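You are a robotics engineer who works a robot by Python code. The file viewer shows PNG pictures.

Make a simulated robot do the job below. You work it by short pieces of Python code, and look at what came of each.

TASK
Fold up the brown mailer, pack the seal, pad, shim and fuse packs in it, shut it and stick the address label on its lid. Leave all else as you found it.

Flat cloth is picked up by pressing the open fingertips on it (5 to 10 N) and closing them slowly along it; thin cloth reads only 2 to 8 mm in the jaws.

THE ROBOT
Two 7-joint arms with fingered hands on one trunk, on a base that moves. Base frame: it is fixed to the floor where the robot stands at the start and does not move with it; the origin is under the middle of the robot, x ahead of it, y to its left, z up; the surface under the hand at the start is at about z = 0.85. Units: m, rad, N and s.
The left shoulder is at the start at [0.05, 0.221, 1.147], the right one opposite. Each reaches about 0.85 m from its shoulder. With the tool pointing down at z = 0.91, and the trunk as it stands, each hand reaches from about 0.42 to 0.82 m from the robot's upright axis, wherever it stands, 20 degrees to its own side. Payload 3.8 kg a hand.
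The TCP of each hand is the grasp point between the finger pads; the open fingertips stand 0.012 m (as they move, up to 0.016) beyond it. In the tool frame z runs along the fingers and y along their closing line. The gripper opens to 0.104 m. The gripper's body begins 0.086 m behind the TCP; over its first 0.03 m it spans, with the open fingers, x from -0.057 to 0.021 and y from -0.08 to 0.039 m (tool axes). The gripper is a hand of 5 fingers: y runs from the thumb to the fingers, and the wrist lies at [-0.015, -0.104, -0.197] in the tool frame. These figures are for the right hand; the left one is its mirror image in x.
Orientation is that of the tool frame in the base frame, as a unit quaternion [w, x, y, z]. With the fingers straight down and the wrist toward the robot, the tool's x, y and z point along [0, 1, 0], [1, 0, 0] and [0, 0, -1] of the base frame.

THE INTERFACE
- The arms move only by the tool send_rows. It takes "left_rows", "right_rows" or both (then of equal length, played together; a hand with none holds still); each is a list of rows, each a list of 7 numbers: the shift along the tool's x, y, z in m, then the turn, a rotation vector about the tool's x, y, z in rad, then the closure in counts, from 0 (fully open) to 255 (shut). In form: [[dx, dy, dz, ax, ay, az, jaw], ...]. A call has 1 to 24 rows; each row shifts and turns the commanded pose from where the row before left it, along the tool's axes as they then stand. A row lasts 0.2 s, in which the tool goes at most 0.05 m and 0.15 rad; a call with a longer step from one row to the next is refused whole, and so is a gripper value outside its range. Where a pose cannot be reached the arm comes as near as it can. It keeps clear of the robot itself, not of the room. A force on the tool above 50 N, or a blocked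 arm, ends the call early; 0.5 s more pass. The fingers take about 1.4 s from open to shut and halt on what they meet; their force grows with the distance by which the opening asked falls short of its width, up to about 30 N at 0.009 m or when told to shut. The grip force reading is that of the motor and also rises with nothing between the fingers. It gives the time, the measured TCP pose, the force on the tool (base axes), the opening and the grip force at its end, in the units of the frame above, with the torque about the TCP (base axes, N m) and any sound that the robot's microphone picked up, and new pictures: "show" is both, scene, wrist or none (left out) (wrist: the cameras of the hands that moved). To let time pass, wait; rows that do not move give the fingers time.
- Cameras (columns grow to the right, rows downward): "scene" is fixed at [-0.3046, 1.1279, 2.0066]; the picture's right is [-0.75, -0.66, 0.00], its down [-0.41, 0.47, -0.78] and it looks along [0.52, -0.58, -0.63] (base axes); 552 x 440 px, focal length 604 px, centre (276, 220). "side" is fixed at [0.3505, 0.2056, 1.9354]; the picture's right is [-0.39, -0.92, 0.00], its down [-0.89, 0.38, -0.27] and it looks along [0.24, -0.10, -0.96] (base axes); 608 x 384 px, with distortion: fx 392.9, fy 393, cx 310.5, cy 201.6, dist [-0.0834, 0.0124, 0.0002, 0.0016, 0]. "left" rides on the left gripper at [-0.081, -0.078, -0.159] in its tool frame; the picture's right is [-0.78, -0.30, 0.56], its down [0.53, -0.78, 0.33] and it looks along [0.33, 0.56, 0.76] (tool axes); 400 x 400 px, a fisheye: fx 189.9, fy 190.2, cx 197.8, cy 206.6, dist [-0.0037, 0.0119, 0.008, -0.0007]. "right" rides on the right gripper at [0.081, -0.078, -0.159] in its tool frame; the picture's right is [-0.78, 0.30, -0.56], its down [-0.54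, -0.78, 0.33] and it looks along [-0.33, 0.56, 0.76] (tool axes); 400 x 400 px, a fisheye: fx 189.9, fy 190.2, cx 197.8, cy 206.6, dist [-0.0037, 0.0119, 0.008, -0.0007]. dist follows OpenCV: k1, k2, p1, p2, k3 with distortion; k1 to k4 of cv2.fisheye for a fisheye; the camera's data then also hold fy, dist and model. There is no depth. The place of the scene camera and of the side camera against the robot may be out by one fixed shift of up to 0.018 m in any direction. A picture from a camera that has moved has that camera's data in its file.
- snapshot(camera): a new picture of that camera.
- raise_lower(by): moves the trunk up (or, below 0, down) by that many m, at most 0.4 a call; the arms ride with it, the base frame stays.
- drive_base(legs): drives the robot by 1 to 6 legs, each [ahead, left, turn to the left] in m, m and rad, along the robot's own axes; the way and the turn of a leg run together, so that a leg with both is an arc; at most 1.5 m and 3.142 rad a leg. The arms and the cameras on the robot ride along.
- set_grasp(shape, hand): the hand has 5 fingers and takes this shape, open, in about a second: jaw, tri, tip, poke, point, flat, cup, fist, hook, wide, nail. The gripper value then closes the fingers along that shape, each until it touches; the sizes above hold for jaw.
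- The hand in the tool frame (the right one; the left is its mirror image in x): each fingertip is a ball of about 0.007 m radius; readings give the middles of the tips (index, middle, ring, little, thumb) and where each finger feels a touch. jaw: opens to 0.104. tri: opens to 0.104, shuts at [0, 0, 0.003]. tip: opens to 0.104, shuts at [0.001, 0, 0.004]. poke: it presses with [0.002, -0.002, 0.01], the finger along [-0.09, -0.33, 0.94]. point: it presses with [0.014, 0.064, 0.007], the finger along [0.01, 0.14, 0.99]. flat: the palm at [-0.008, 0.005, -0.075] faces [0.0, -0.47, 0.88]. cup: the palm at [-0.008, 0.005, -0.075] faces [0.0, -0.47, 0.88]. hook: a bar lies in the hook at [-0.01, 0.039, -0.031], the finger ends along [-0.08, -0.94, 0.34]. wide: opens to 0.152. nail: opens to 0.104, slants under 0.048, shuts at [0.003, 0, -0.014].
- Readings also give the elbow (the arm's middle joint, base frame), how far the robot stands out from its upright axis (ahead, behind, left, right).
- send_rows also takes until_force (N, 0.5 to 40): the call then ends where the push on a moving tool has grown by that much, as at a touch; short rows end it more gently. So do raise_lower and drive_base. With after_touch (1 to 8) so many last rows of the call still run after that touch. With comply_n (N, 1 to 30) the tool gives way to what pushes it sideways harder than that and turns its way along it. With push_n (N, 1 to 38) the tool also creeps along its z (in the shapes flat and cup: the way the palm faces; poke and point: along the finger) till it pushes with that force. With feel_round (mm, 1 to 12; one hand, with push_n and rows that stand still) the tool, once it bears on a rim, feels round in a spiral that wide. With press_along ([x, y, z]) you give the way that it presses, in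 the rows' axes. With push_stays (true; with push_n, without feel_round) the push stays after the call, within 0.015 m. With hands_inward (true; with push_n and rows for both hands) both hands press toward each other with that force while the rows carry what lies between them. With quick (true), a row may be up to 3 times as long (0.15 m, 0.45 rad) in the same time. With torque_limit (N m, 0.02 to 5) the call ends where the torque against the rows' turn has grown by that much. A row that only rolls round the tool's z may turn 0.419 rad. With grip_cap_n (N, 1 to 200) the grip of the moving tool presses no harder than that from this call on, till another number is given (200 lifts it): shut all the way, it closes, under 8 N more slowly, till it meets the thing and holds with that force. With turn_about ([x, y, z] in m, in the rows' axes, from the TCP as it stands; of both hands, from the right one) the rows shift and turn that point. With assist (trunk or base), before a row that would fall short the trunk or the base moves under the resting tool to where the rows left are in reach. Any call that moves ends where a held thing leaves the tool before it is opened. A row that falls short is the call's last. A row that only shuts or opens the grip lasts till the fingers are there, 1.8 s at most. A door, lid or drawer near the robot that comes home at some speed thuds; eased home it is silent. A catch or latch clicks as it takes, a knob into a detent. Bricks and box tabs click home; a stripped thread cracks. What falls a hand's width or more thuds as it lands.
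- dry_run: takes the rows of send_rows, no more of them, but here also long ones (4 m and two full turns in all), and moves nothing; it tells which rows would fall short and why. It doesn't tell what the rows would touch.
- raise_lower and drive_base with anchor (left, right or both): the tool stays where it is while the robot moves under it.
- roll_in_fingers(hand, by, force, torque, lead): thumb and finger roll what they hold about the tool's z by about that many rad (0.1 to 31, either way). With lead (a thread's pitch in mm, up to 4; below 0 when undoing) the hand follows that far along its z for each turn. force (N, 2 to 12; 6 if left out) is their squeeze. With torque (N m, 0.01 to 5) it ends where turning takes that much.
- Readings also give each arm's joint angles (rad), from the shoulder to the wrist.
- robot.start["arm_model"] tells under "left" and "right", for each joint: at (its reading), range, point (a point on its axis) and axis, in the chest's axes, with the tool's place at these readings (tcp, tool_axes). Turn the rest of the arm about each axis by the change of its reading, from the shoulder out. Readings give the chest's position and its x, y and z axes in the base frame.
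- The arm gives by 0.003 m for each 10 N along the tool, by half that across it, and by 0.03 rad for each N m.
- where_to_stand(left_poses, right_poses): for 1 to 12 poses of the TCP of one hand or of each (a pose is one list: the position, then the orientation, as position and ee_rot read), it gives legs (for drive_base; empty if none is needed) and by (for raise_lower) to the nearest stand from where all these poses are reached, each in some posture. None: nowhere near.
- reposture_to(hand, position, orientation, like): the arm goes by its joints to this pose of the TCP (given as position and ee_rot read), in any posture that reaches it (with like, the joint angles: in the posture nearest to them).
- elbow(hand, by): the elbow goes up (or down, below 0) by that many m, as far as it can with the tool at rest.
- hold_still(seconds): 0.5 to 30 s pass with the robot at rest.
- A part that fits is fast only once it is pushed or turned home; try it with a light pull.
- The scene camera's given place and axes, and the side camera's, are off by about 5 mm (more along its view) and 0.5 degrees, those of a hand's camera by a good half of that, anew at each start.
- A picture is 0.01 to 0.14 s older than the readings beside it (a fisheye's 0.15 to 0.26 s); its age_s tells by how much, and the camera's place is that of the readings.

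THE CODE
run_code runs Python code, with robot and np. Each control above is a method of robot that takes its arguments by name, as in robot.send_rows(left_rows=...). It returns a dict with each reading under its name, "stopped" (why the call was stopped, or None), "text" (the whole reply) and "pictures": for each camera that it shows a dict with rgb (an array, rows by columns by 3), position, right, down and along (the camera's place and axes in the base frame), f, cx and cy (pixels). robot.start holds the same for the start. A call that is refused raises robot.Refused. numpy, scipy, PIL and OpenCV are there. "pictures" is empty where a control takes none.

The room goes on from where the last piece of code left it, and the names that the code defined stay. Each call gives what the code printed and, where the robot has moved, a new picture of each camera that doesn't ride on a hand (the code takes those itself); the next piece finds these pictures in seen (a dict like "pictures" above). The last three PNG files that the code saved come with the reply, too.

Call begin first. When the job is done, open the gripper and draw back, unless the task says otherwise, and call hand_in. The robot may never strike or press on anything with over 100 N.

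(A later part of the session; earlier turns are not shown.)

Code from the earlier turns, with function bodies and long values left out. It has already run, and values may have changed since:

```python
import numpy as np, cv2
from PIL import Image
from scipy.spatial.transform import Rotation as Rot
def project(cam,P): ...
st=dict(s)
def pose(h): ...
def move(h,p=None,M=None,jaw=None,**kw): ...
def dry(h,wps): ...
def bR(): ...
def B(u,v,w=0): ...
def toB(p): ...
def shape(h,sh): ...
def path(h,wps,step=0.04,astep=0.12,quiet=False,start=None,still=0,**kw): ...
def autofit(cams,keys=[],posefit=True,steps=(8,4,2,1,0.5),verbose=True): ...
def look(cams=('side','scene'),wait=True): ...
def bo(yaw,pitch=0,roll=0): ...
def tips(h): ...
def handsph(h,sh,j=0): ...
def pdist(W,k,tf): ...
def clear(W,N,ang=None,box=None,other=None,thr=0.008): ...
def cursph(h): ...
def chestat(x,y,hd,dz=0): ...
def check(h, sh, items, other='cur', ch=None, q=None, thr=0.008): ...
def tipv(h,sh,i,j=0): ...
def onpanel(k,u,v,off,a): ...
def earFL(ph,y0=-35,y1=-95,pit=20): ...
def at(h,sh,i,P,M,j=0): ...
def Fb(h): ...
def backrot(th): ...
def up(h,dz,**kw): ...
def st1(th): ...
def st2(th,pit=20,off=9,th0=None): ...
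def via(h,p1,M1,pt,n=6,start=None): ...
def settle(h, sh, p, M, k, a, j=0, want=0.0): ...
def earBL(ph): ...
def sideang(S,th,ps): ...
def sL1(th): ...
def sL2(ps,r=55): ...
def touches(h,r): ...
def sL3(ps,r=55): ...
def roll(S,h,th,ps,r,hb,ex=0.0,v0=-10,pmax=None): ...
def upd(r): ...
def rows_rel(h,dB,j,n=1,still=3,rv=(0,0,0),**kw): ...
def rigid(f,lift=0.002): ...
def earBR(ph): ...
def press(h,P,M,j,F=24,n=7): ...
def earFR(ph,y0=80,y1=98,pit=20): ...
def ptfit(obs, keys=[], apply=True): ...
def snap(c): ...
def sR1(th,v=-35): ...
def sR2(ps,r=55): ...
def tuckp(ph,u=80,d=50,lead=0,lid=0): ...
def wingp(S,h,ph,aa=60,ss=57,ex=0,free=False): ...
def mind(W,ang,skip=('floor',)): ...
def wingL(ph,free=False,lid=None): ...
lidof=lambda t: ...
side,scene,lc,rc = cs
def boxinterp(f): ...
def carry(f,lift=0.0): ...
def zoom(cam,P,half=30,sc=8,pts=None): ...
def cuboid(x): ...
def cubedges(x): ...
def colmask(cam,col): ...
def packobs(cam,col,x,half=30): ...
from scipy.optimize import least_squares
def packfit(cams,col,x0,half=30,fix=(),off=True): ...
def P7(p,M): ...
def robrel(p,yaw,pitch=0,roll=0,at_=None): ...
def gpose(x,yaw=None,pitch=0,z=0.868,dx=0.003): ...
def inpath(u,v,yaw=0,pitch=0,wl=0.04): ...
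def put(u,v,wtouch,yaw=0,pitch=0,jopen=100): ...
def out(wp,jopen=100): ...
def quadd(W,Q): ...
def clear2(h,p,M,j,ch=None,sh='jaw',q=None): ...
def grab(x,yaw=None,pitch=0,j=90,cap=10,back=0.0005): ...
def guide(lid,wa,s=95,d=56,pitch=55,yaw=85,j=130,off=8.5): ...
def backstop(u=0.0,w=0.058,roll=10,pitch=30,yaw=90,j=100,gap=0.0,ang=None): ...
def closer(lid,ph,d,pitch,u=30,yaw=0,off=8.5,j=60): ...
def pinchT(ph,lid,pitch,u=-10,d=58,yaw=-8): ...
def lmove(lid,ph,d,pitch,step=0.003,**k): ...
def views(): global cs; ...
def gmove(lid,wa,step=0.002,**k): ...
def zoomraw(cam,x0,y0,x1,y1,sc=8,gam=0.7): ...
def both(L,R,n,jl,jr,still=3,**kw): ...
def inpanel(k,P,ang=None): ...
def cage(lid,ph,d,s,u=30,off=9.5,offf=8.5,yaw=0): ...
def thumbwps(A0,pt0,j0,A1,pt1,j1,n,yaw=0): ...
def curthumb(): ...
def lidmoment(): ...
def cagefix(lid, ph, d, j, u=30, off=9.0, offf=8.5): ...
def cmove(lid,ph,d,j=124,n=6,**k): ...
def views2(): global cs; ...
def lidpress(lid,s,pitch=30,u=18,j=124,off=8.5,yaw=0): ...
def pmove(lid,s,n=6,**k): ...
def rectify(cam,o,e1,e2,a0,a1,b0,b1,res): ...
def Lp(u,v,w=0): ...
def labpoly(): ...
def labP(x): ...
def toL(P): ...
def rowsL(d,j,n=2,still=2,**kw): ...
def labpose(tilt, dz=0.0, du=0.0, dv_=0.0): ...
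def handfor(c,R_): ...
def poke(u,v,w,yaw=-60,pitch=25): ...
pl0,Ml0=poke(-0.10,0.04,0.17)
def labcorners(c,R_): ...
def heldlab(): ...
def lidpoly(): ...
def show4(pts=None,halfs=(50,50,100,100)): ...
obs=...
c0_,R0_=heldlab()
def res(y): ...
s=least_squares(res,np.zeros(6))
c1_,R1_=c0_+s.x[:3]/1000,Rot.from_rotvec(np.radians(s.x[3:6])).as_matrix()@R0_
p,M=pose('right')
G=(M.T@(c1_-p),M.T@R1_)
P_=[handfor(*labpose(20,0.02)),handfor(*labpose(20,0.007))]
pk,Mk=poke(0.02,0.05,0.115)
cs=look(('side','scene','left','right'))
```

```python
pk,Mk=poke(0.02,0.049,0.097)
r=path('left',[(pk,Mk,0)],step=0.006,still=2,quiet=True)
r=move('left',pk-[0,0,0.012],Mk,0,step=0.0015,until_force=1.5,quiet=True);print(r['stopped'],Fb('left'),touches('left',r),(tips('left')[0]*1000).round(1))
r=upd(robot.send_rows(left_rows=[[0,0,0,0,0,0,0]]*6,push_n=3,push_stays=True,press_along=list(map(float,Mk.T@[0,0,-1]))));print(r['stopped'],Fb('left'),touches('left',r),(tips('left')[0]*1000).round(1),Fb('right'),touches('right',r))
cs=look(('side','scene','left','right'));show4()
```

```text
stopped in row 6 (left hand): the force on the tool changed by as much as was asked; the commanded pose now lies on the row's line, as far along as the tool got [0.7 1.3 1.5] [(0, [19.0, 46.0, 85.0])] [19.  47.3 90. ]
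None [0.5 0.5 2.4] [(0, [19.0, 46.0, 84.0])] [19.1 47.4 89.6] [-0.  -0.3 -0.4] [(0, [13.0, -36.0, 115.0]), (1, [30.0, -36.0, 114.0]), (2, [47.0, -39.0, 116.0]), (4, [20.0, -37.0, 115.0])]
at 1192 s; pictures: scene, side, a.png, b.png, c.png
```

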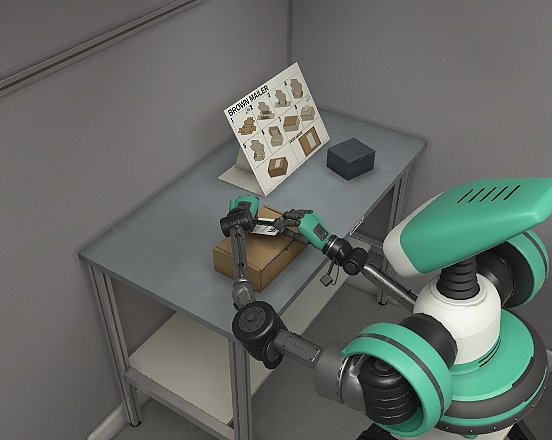

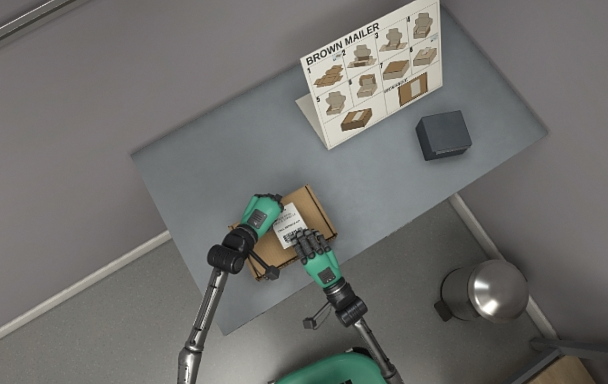

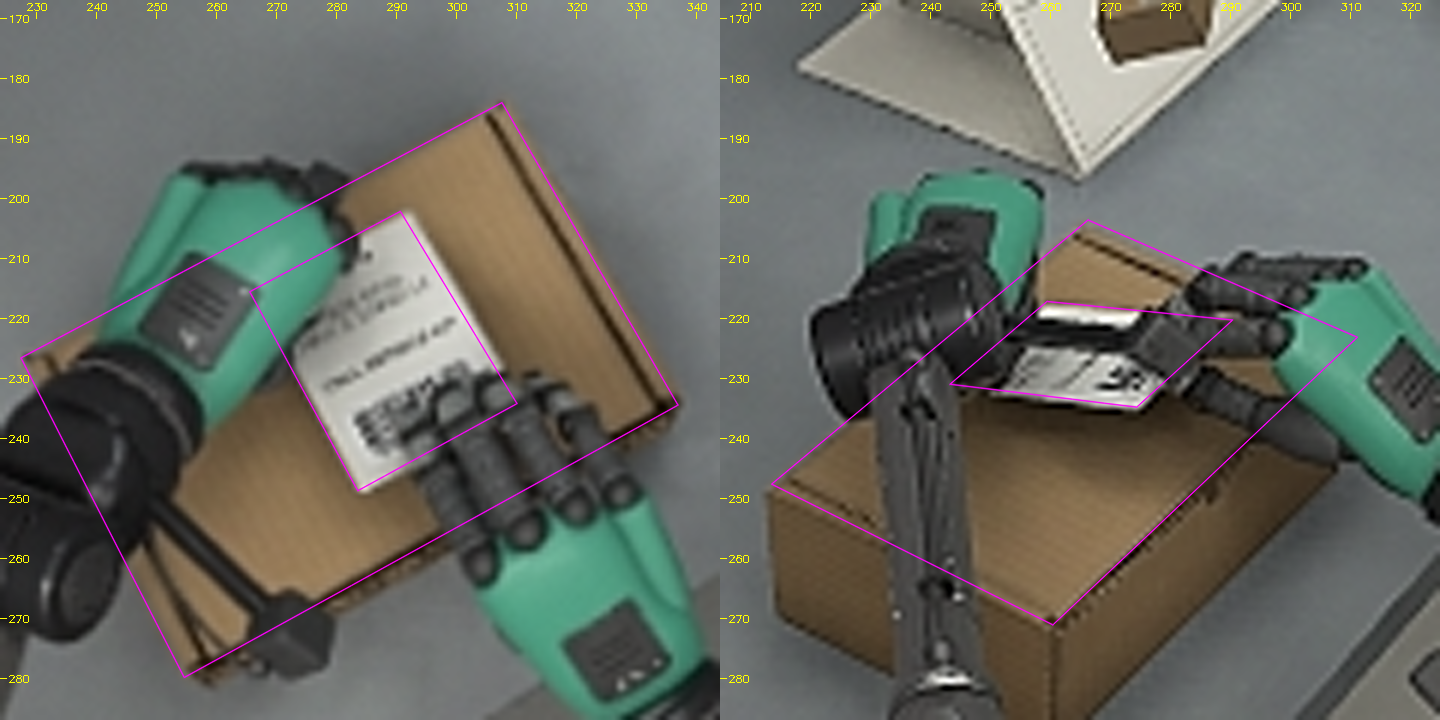

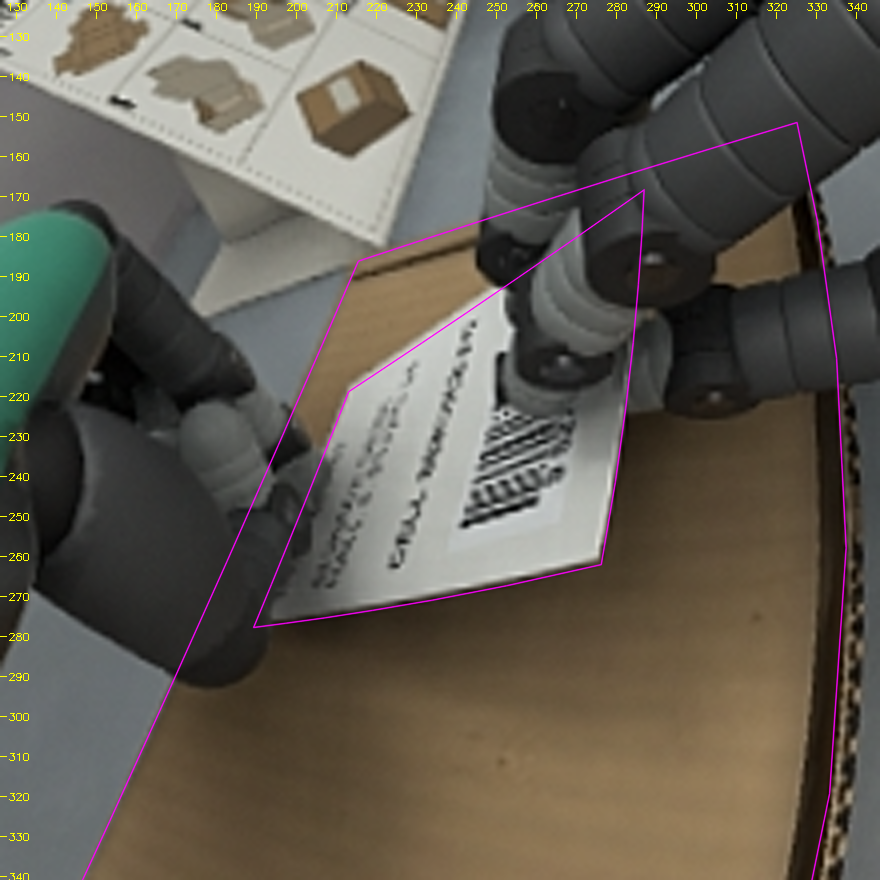

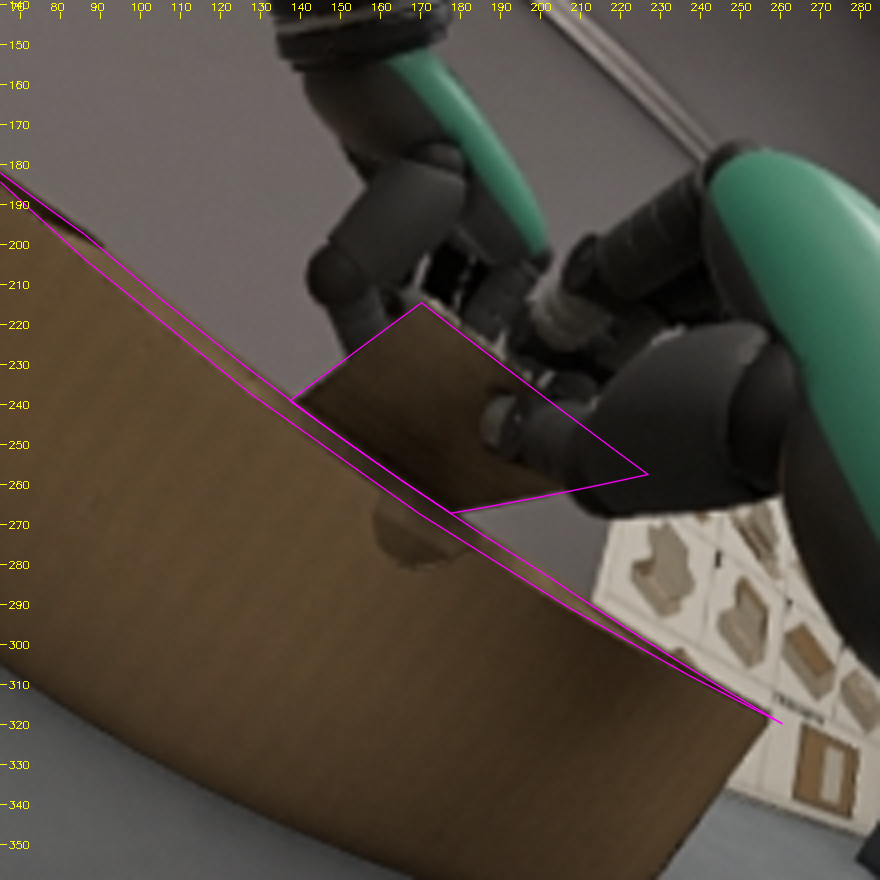

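```python
r=rows_rel('right',(0,0,0.001),228,n=1,still=3)
r=rows_rel('right',(0,-0.012,0.003),228,n=4,still=2)
r=rows_rel('right',(0,-0.012,0.003),228,n=5,still=3)
r=rows_rel('right',(0,-0.02,0.008),228,n=3,still=3)
print(Fb('left'),touches('left',r))
cs=look(('side','scene','left','right'))
tgt=[np.array([B(-0.0175,-0.0567,0.0795),B(0.0575,-0.0567,0.0795),B(0.0575,0.0567,0.0815),B(-0.0175,0.0567,0.0815)])]+lidpoly()
show4(tgt)
```

```text
228 F [0.3 0.1 0. ] gap 0.0125 0.0 tcp [ 20. -40. 118.] [] None
228 F [-0.   0.   0.3] gap 0.0126 0.0 tcp [ 20. -52. 121.] [] None
228 F [-0.   0.2 -0.2] gap 0.0126 0.0 tcp [ 19. -65. 124.] [] None
228 F [-0.2 -0.1 -0.2] gap 0.0126 0.2 tcp [ 19. -86. 132.] [] None
[-0.4 -0.   3. ] [(0, [22.0, 48.0, 80.0])]
at 1199 s; pictures: scene, side, a.png, b.png, c.png
```

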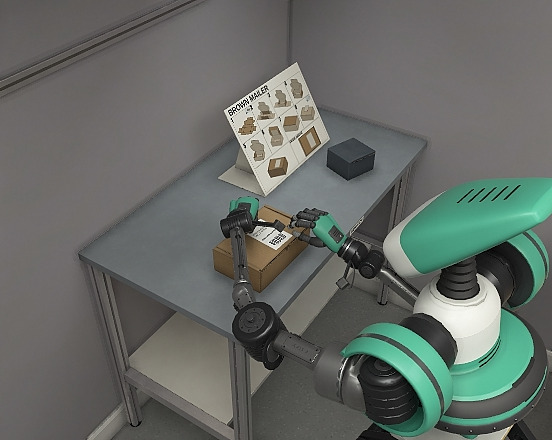

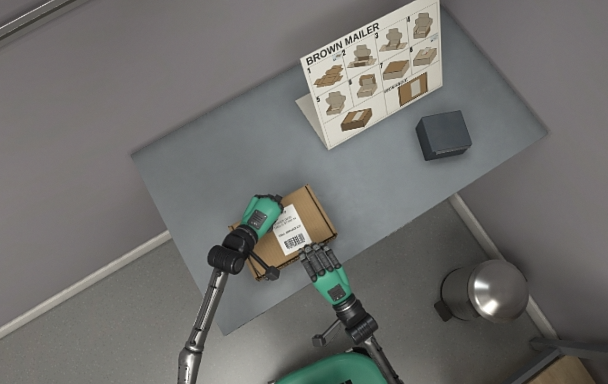

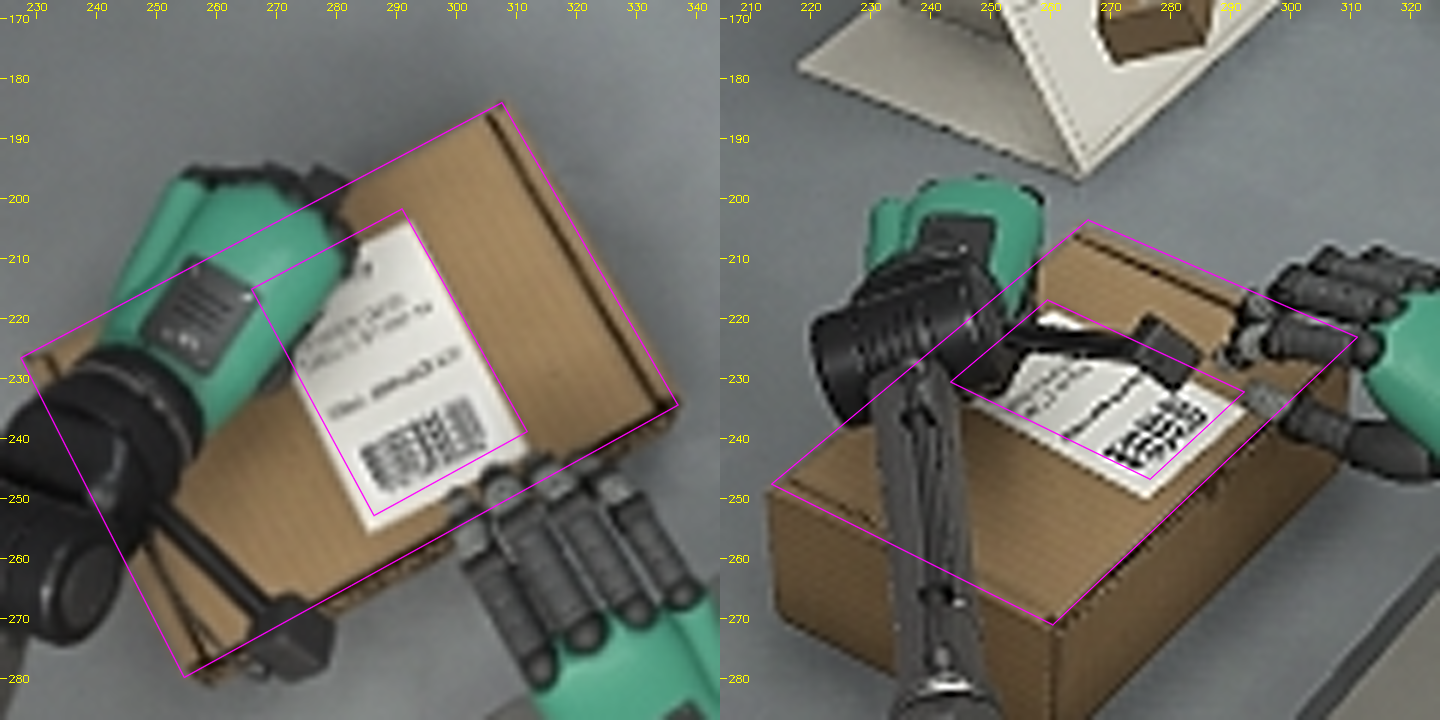

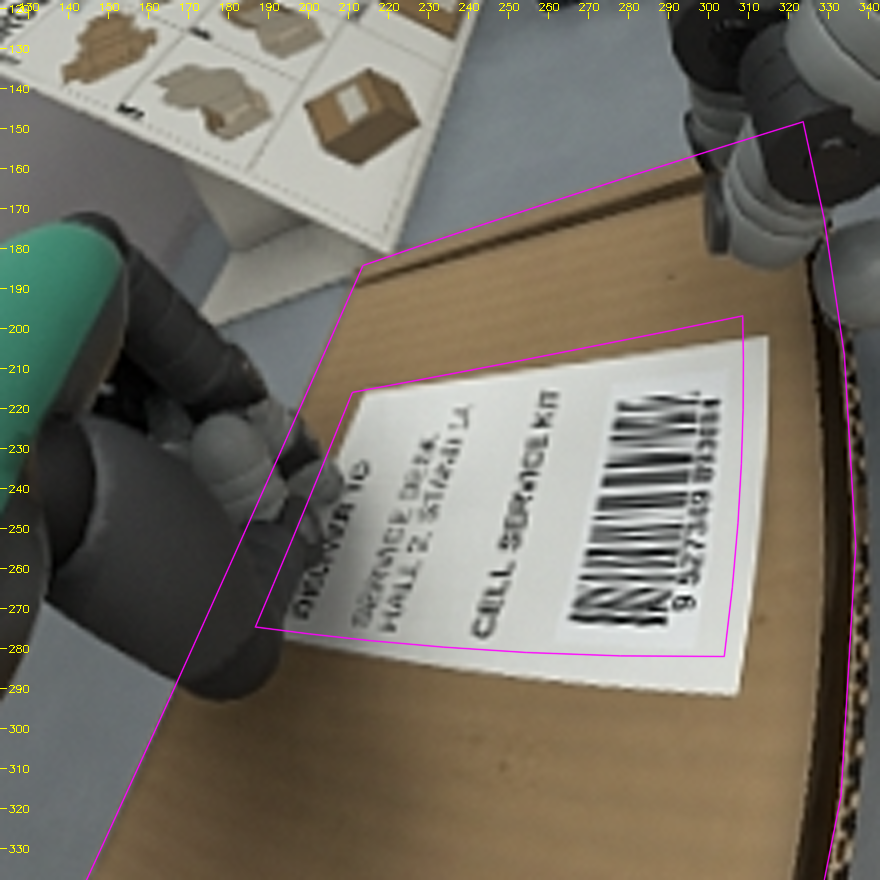

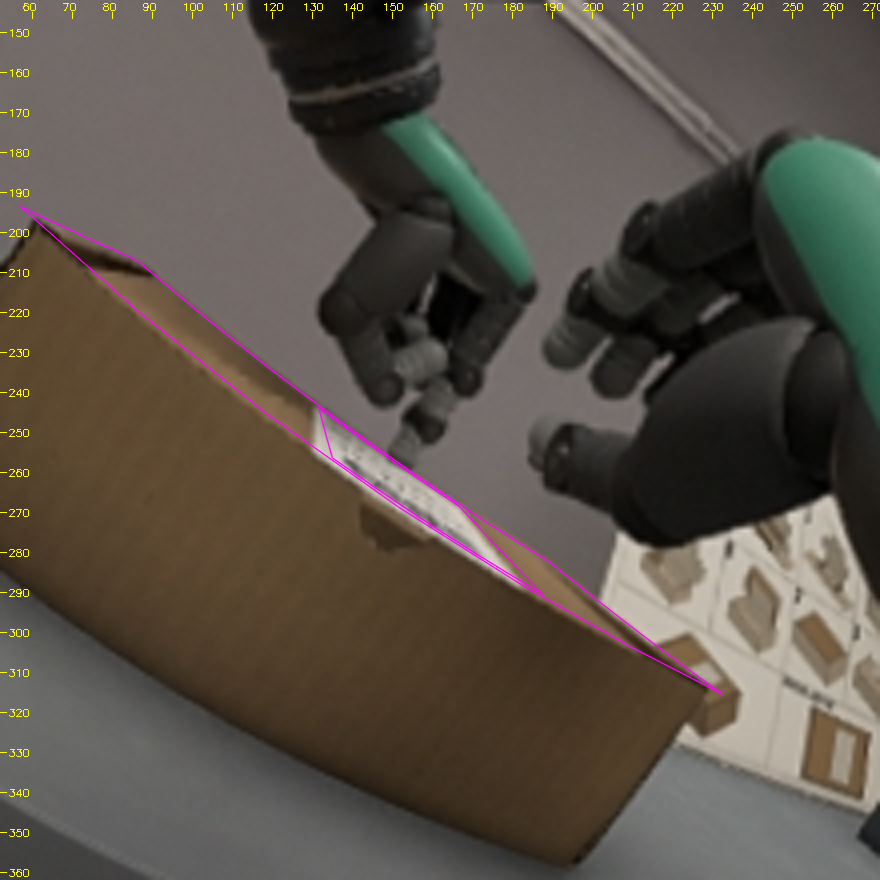

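```python
p,M=pose('right')
r=path('right',[(p+bR()@np.array([0.03,-0.03,0.03]),M,200),(B(0.25,-0.08,0.17),bo(0,60),100)],step=0.025,still=1,quiet=True)
r=rows_rel('left',(0,0,0.012),0,n=3,still=1)
r=path('left',[(*poke(-0.08,0.09,0.15),0)],step=0.02,still=2,quiet=True)
cs=look(('side','scene','left','right'))
def lidview(cam,z=0.0785):
    return rectify(cam,B(0,0,z),bR()[:,0],bR()[:,1],-0.14,0.14,-0.1,0.1,0.0003)
def drawgrid(img):
    img=np.ascontiguousarray(img);f=lambda u,v:(int((u+0.14)/0.0003),int((0.1-v)/0.0003))
    cv2.rectangle(img,f(-0.0175,0.0567),f(0.0575,-0.0567),(255,0,255),1);cv2.rectangle(img,f(-0.12,0.0785),f(0.12,-0.0785),(255,0,255),1);return img
Image.fromarray(np.vstack([drawgrid(lidview(cs[0])),drawgrid(lidview(cs[2]))])).save('a.png')
```

```text
0 F [ 0.2 -0.5 -0.3] gap 0.0 0.1 tcp [ 17.  49. 102.] [] None
at 1206 s; pictures: scene, side, a.png
```

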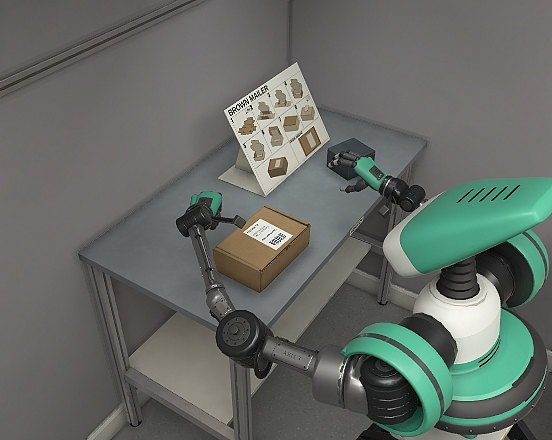

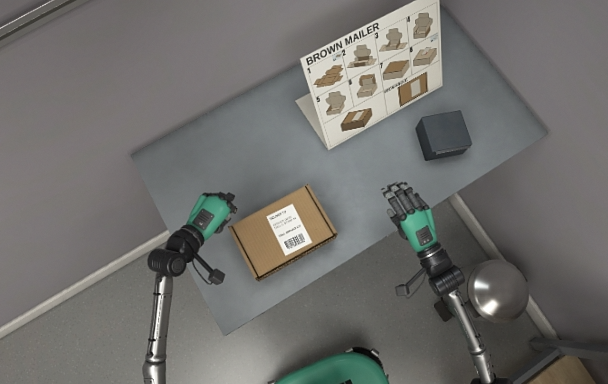

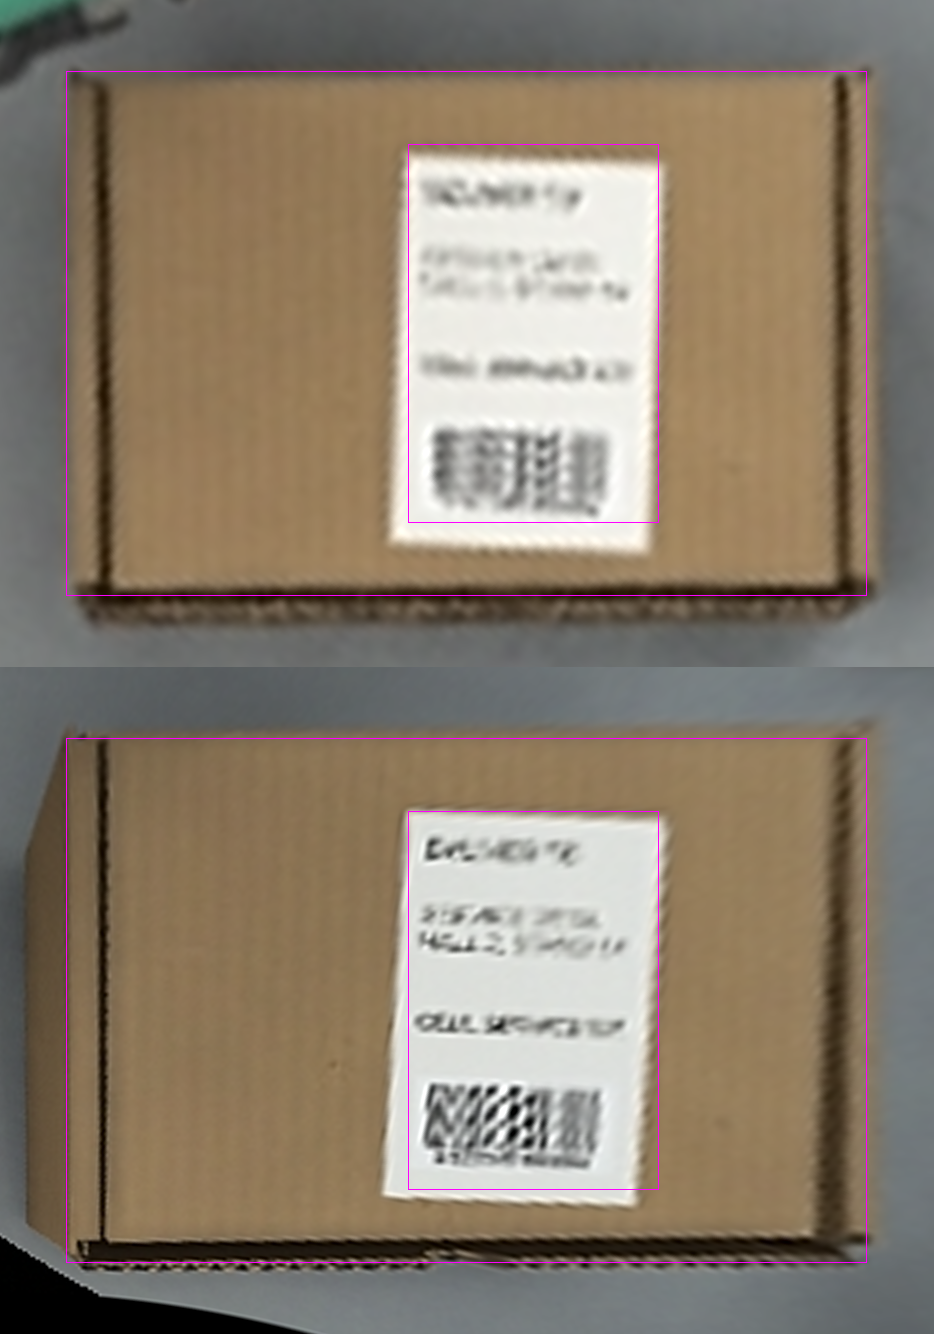

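```python
def pressat(u,v,F,hold=5,rub=None,yaw=-60):
    pk,Mk=poke(u,v,0.094,yaw=yaw)
    r=path('left',[(pk+[0,0,0.008],Mk,0),(pk,Mk,0)],step=0.015,still=1,quiet=True)
    r=move('left',pk-[0,0,0.014],Mk,0,step=0.002,until_force=1.5,quiet=True)
    rows=[[0,0,0,0,0,0,0]]*hold
    if rub is not None:
        n=max(2,int(np.linalg.norm(rub)/0.002));d=Mk.T@bR()@np.array(rub,float)/n;rows=rows+[list(map(float,d))+[0,0,0,0]]*n+[[0]*7]*2
    r=upd(robot.send_rows(left_rows=rows,push_n=F,press_along=list(map(float,Mk.T@[0,0,-1]))))
    print((u,v),'F',Fb('left'),touches('left',r),r['stopped'])
    p,M=pose('left');r=path('left',[(p+[0,0,0.016],M,0)],step=0.008,quiet=True)
r=path('left',[(*poke(0.0,0.02,0.12),0)],step=0.02,quiet=True)
pressat(0.016,-0.012,2.5,hold=4,rub=(0.004,0.005,0))
r=path('left',[(*poke(-0.08,0.09,0.15),0)],step=0.02,still=2,quiet=True)
cs=look(('side','scene','left'))
Image.fromarray(np.vstack([drawgrid(lidview(cs[0])),drawgrid(lidview(cs[2]))])).save('a.png')
```

```text
(0.016, -0.012) F [-0.1 -0.7  2.4] [(0, [22.0, -8.0, 78.0])] None
at 1216 s; pictures: scene, side, a.png
```

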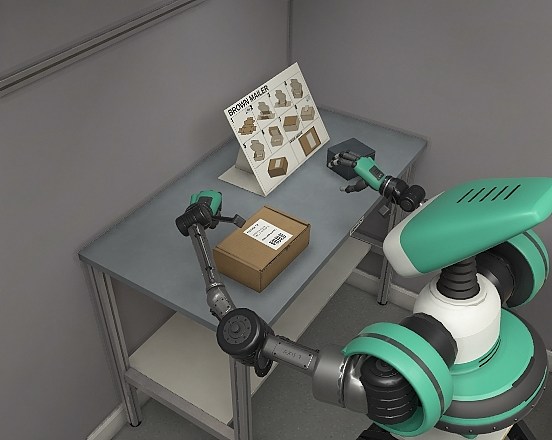

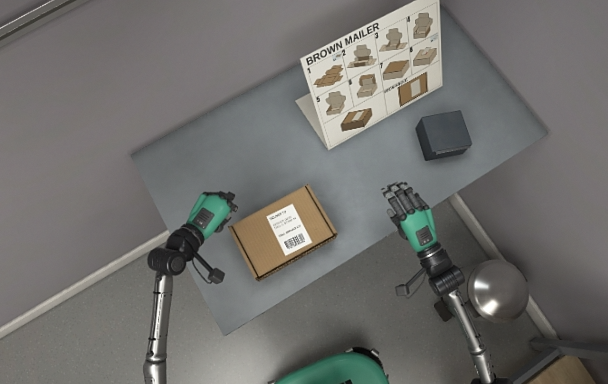

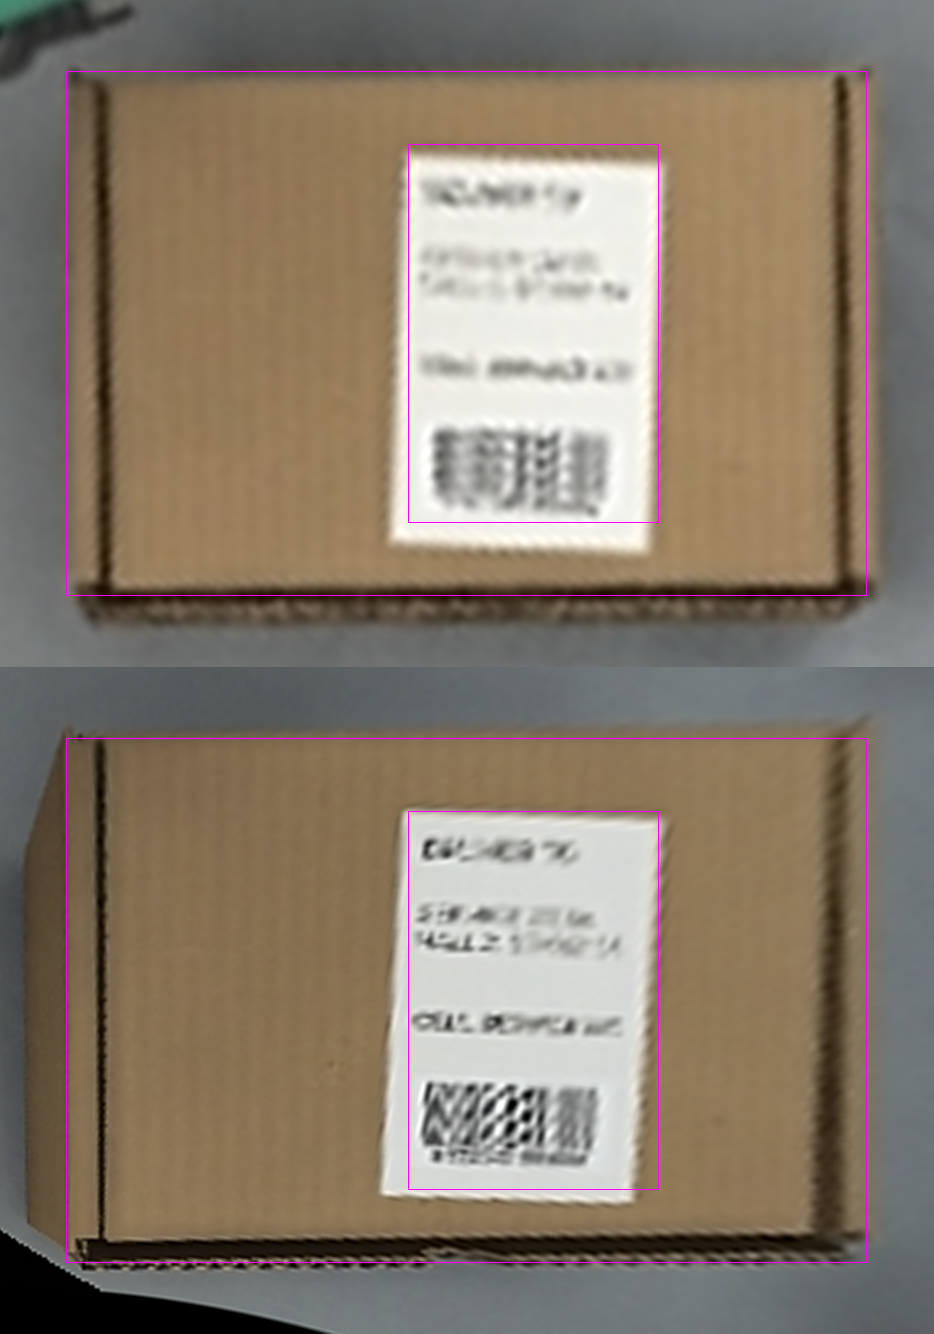

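```python
r=path('left',[(*poke(0.0,0.02,0.12),0)],step=0.02,quiet=True)
def lp(a,b): return 0.017+a+0.035*b, -0.004+b-0.035*a
pressat(*lp(0,0),10,hold=12)
for a,b in [(-0.026,0.044),(0.026,0.044),(0.026,-0.044),(-0.026,-0.044)]:
    pressat(*lp(a,b),8,hold=10)
r=path('left',[(*poke(-0.08,0.09,0.15),0)],step=0.02,still=2,quiet=True)
cs=look(('side','scene','left'))
Image.fromarray(np.vstack([drawgrid(lidview(cs[0])),drawgrid(lidview(cs[2]))])).save('a.png')
```

```text
(0.017, -0.004) F [-1.6 -0.4  8.7] [(0, [23.0, -1.0, 79.0])] None
(-0.007459999999999998, 0.040909999999999995) F [1.1 1.6 7.3] [(0, [-4.0, 37.0, 80.0])] None
(0.044539999999999996, 0.03908999999999999) F [-0.5  0.1  6.4] [(0, [51.0, 40.0, 80.0])] None
(0.04146, -0.04891) F [-1.5 -0.4  6.6] [(0, [46.0, -47.0, 79.0])] None
(-0.010539999999999997, -0.04709) F [-1.6 -0.7  6.6] [(0, [-7.0, -48.0, 80.0])] None
at 1253 s; pictures: scene, side, a.png
```

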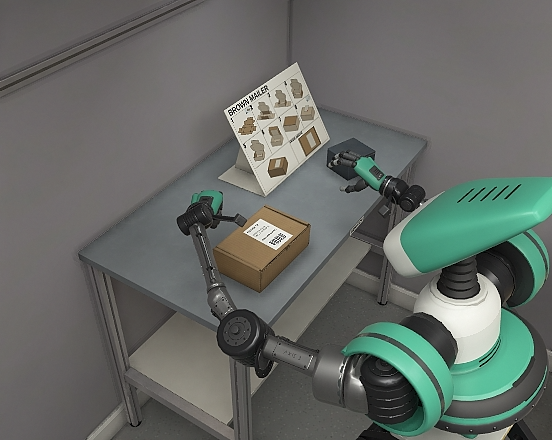

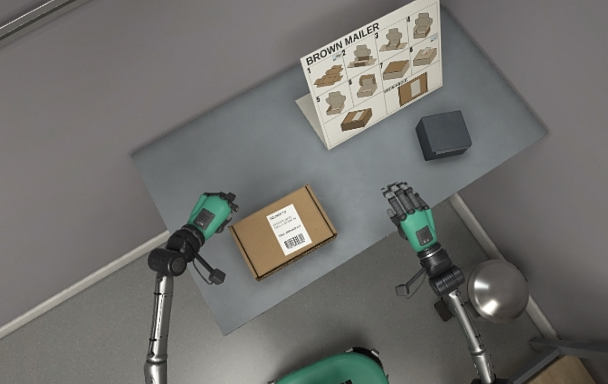

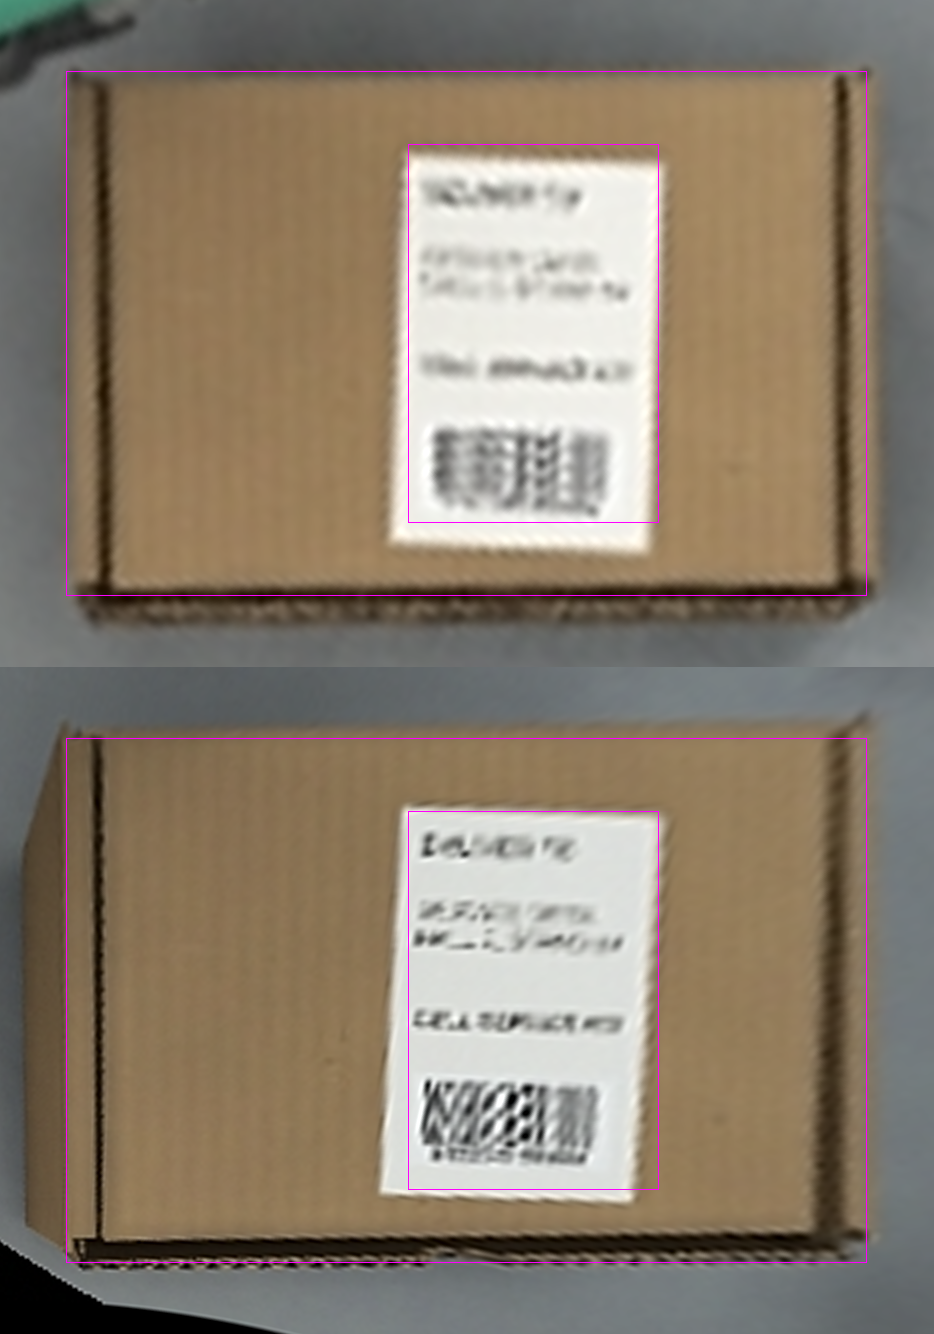

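```python
r=path('left',[(*poke(0.0,0.04,0.12),0)],step=0.02,quiet=True)
for a in (-0.024,0.0,0.024):
    u0,v0=lp(a,0.044);u1,v1=lp(a,-0.044)
    pressat(u0-0.003,v0,5.5,hold=4,rub=((u1-u0)/3,(v1-v0)/3,0)) if False else None
    pk,Mk=poke(u0-0.003,v0,0.094)
    r=path('left',[(pk+[0,0,0.008],Mk,0),(pk,Mk,0)],step=0.015,still=1,quiet=True)
    r=move('left',pk-[0,0,0.014],Mk,0,step=0.002,until_force=1.5,quiet=True)
    d=Mk.T@bR()@np.array([u1-u0,v1-v0,0])/17
    r=upd(robot.send_rows(left_rows=[[0]*7]*5+[list(map(float,d))+[0,0,0,0]]*17+[[0]*7]*2,push_n=6,press_along=list(map(float,Mk.T@[0,0,-1]))))
    print(a,Fb('left'),touches('left',r),r['stopped'])
    p,M=pose('left');r=path('left',[(p+[0,0,0.016],M,0)],step=0.008,quiet=True)
sA=look(('side',))[0]
pressat(-0.036,-0.02,2.5,hold=4,rub=(0.016,0,0))
r=path('left',[(*poke(-0.08,0.09,0.15),0)],step=0.02,still=2,quiet=True)
cs=look(('side','scene','left'))
Image.fromarray(np.vstack([drawgrid(lidview(cs[0])),drawgrid(lidview(cs[2]))])).save('a.png')
```

```text
-0.024 [0.2 1.3 5.4] [(0, [-9.0, -51.0, 78.0])] None
0.0 [-0.6  1.6  5.6] [(0, [14.0, -50.0, 78.0])] None
0.024 [-0.8  1.3  5.9] [(0, [41.0, -50.0, 77.0])] None
(-0.036, -0.02) F [-1.7 -0.   3. ] [(0, [-18.0, -22.0, 78.0])] None
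at 1295 s; pictures: scene, side, a.png
```

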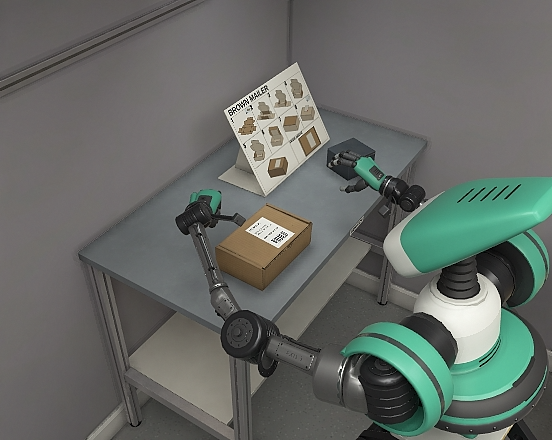

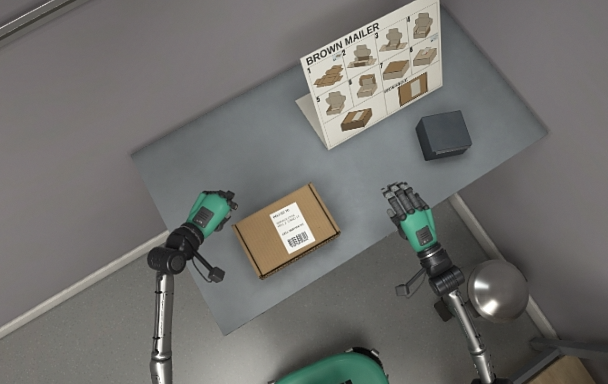

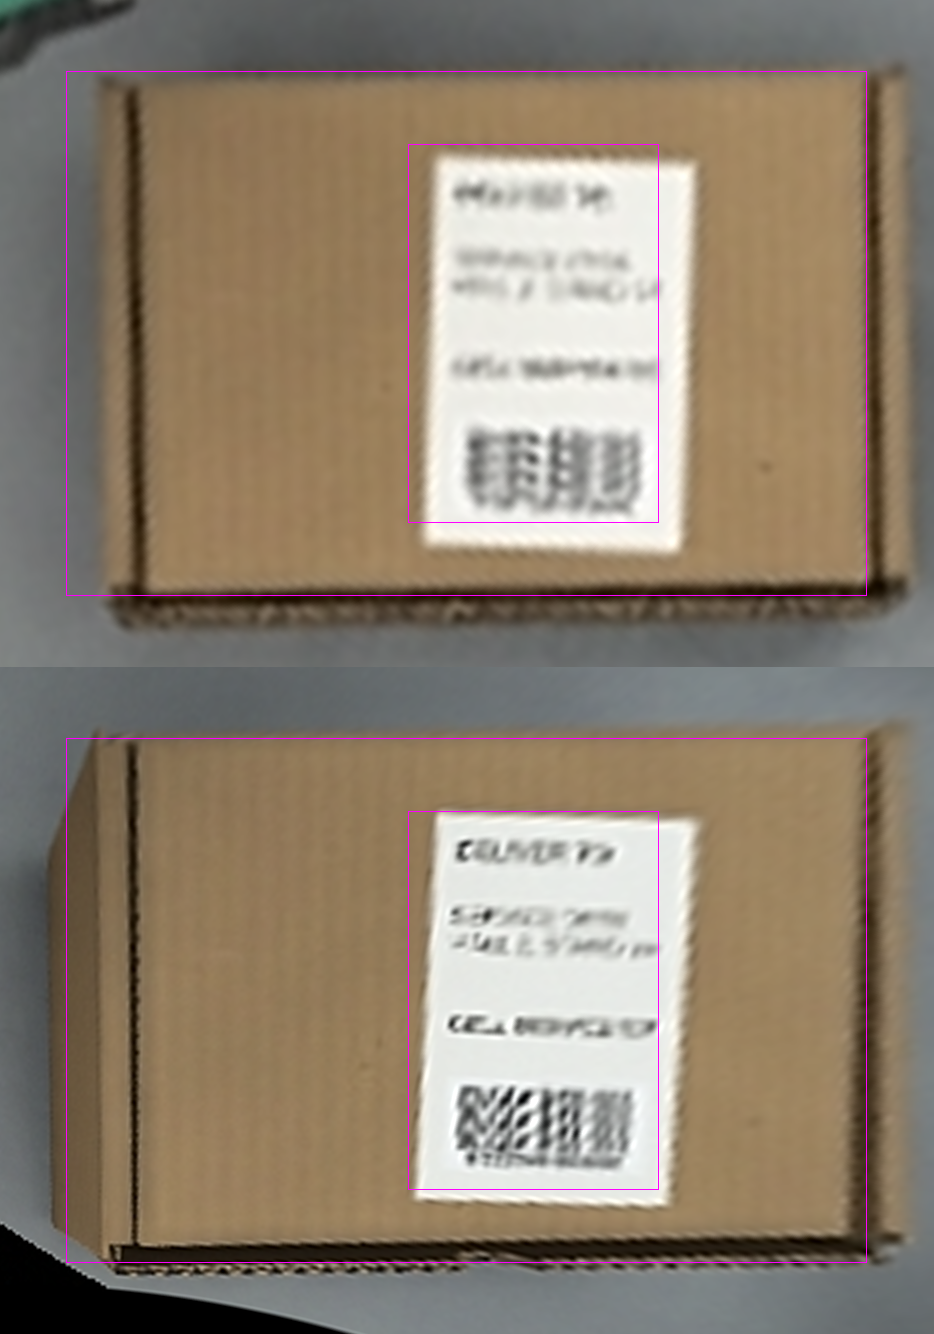

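```python
autofit(cs[:2],[])
r=path('left',[(B(-0.25,0.02,0.17),bo(-40,30),0)],step=0.03,quiet=True)
shape('left','jaw')
wl=[(B(-0.24,0.03,0.13),bo(-45,55),0)];wr2=[(B(0.25,0.02,0.13),bo(35,60),0)]
check('left','jaw',[('l',p,M,j,{}) for p,M,j in wl],thr=0.04);check('right','jaw',[('r',p,M,j,{}) for p,M,j in wr2],thr=0.04)
print(dry('left',wl),dry('right',wr2))
```

```text
fit 6256->5732 {'c': array([0.5664, 0.1827, 0.85  ]), 'a': np.float64(6.700000000000001)} T [0.2846 0.1443] {'front': 90, 'back': 89, 'eFR': 90, 'eFL': 90, 'eBR': 90, 'eBL': 90, 'lid': 92, 'tuck': 86, 'wR': 89, 'wL': 89, 'sR': 90, 'sL': 90, 'tR': 90, 'tL': 90, 'iR': 90, 'iL': 90}
l ik 0.79 []
r ik 0.83 []
every row is in reach
left fingertips at the last pose, as now bent (base frame): [[0.592, 0.398, 1.026], [0.604, 0.41, 1.026], [0.611, 0.425, 1.028], [0.608, 0.448, 1.034], [0.543, 0.445, 0.93]] every row is in reach
right fingertips at the last pose, as now bent (base frame): [[0.629, -0.044, 1.012], [0.64, -0.056, 1.012], [0.649, -0.071, 1.015], [0.651, -0.088, 1.02], [0.603, -0.075, 0.945]]
at 1298 s; pictures: scene, side
```

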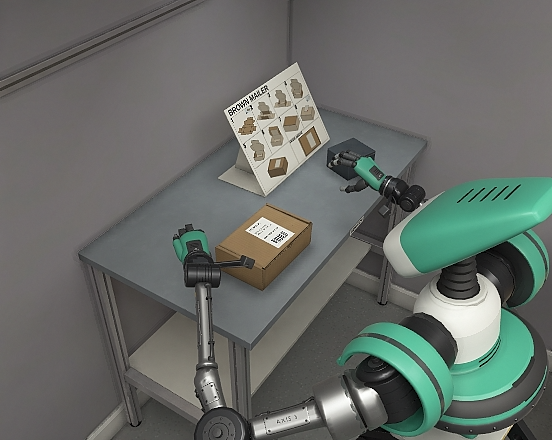

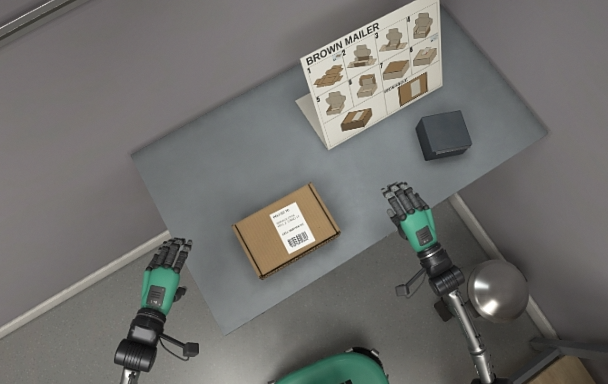

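```python
r=path('left',wl,step=0.025,quiet=True);r=path('right',wr2,step=0.025,quiet=True)
r=upd(robot.hold_still(seconds=30))
cs=look(('side','scene','left','right'))
Image.fromarray(zoom(cs[2],B(0,0,0.04),110,4)).save('a.png');Image.fromarray(zoom(cs[3],B(0,0,0.04),110,4)).save('b.png')
def cropdiff(a,b): return np.abs(a['rgb'].astype(int)-b['rgb'].astype(int)).mean(2)
Image.fromarray(np.hstack([cv2.resize(side['rgb'],None,fx=1.3,fy=1.3),cv2.resize(cs[0]['rgb'],None,fx=1.3,fy=1.3)])).save('c.png')
```

```text
at 1332 s; pictures: scene, side, a.png, b.png, c.png
```

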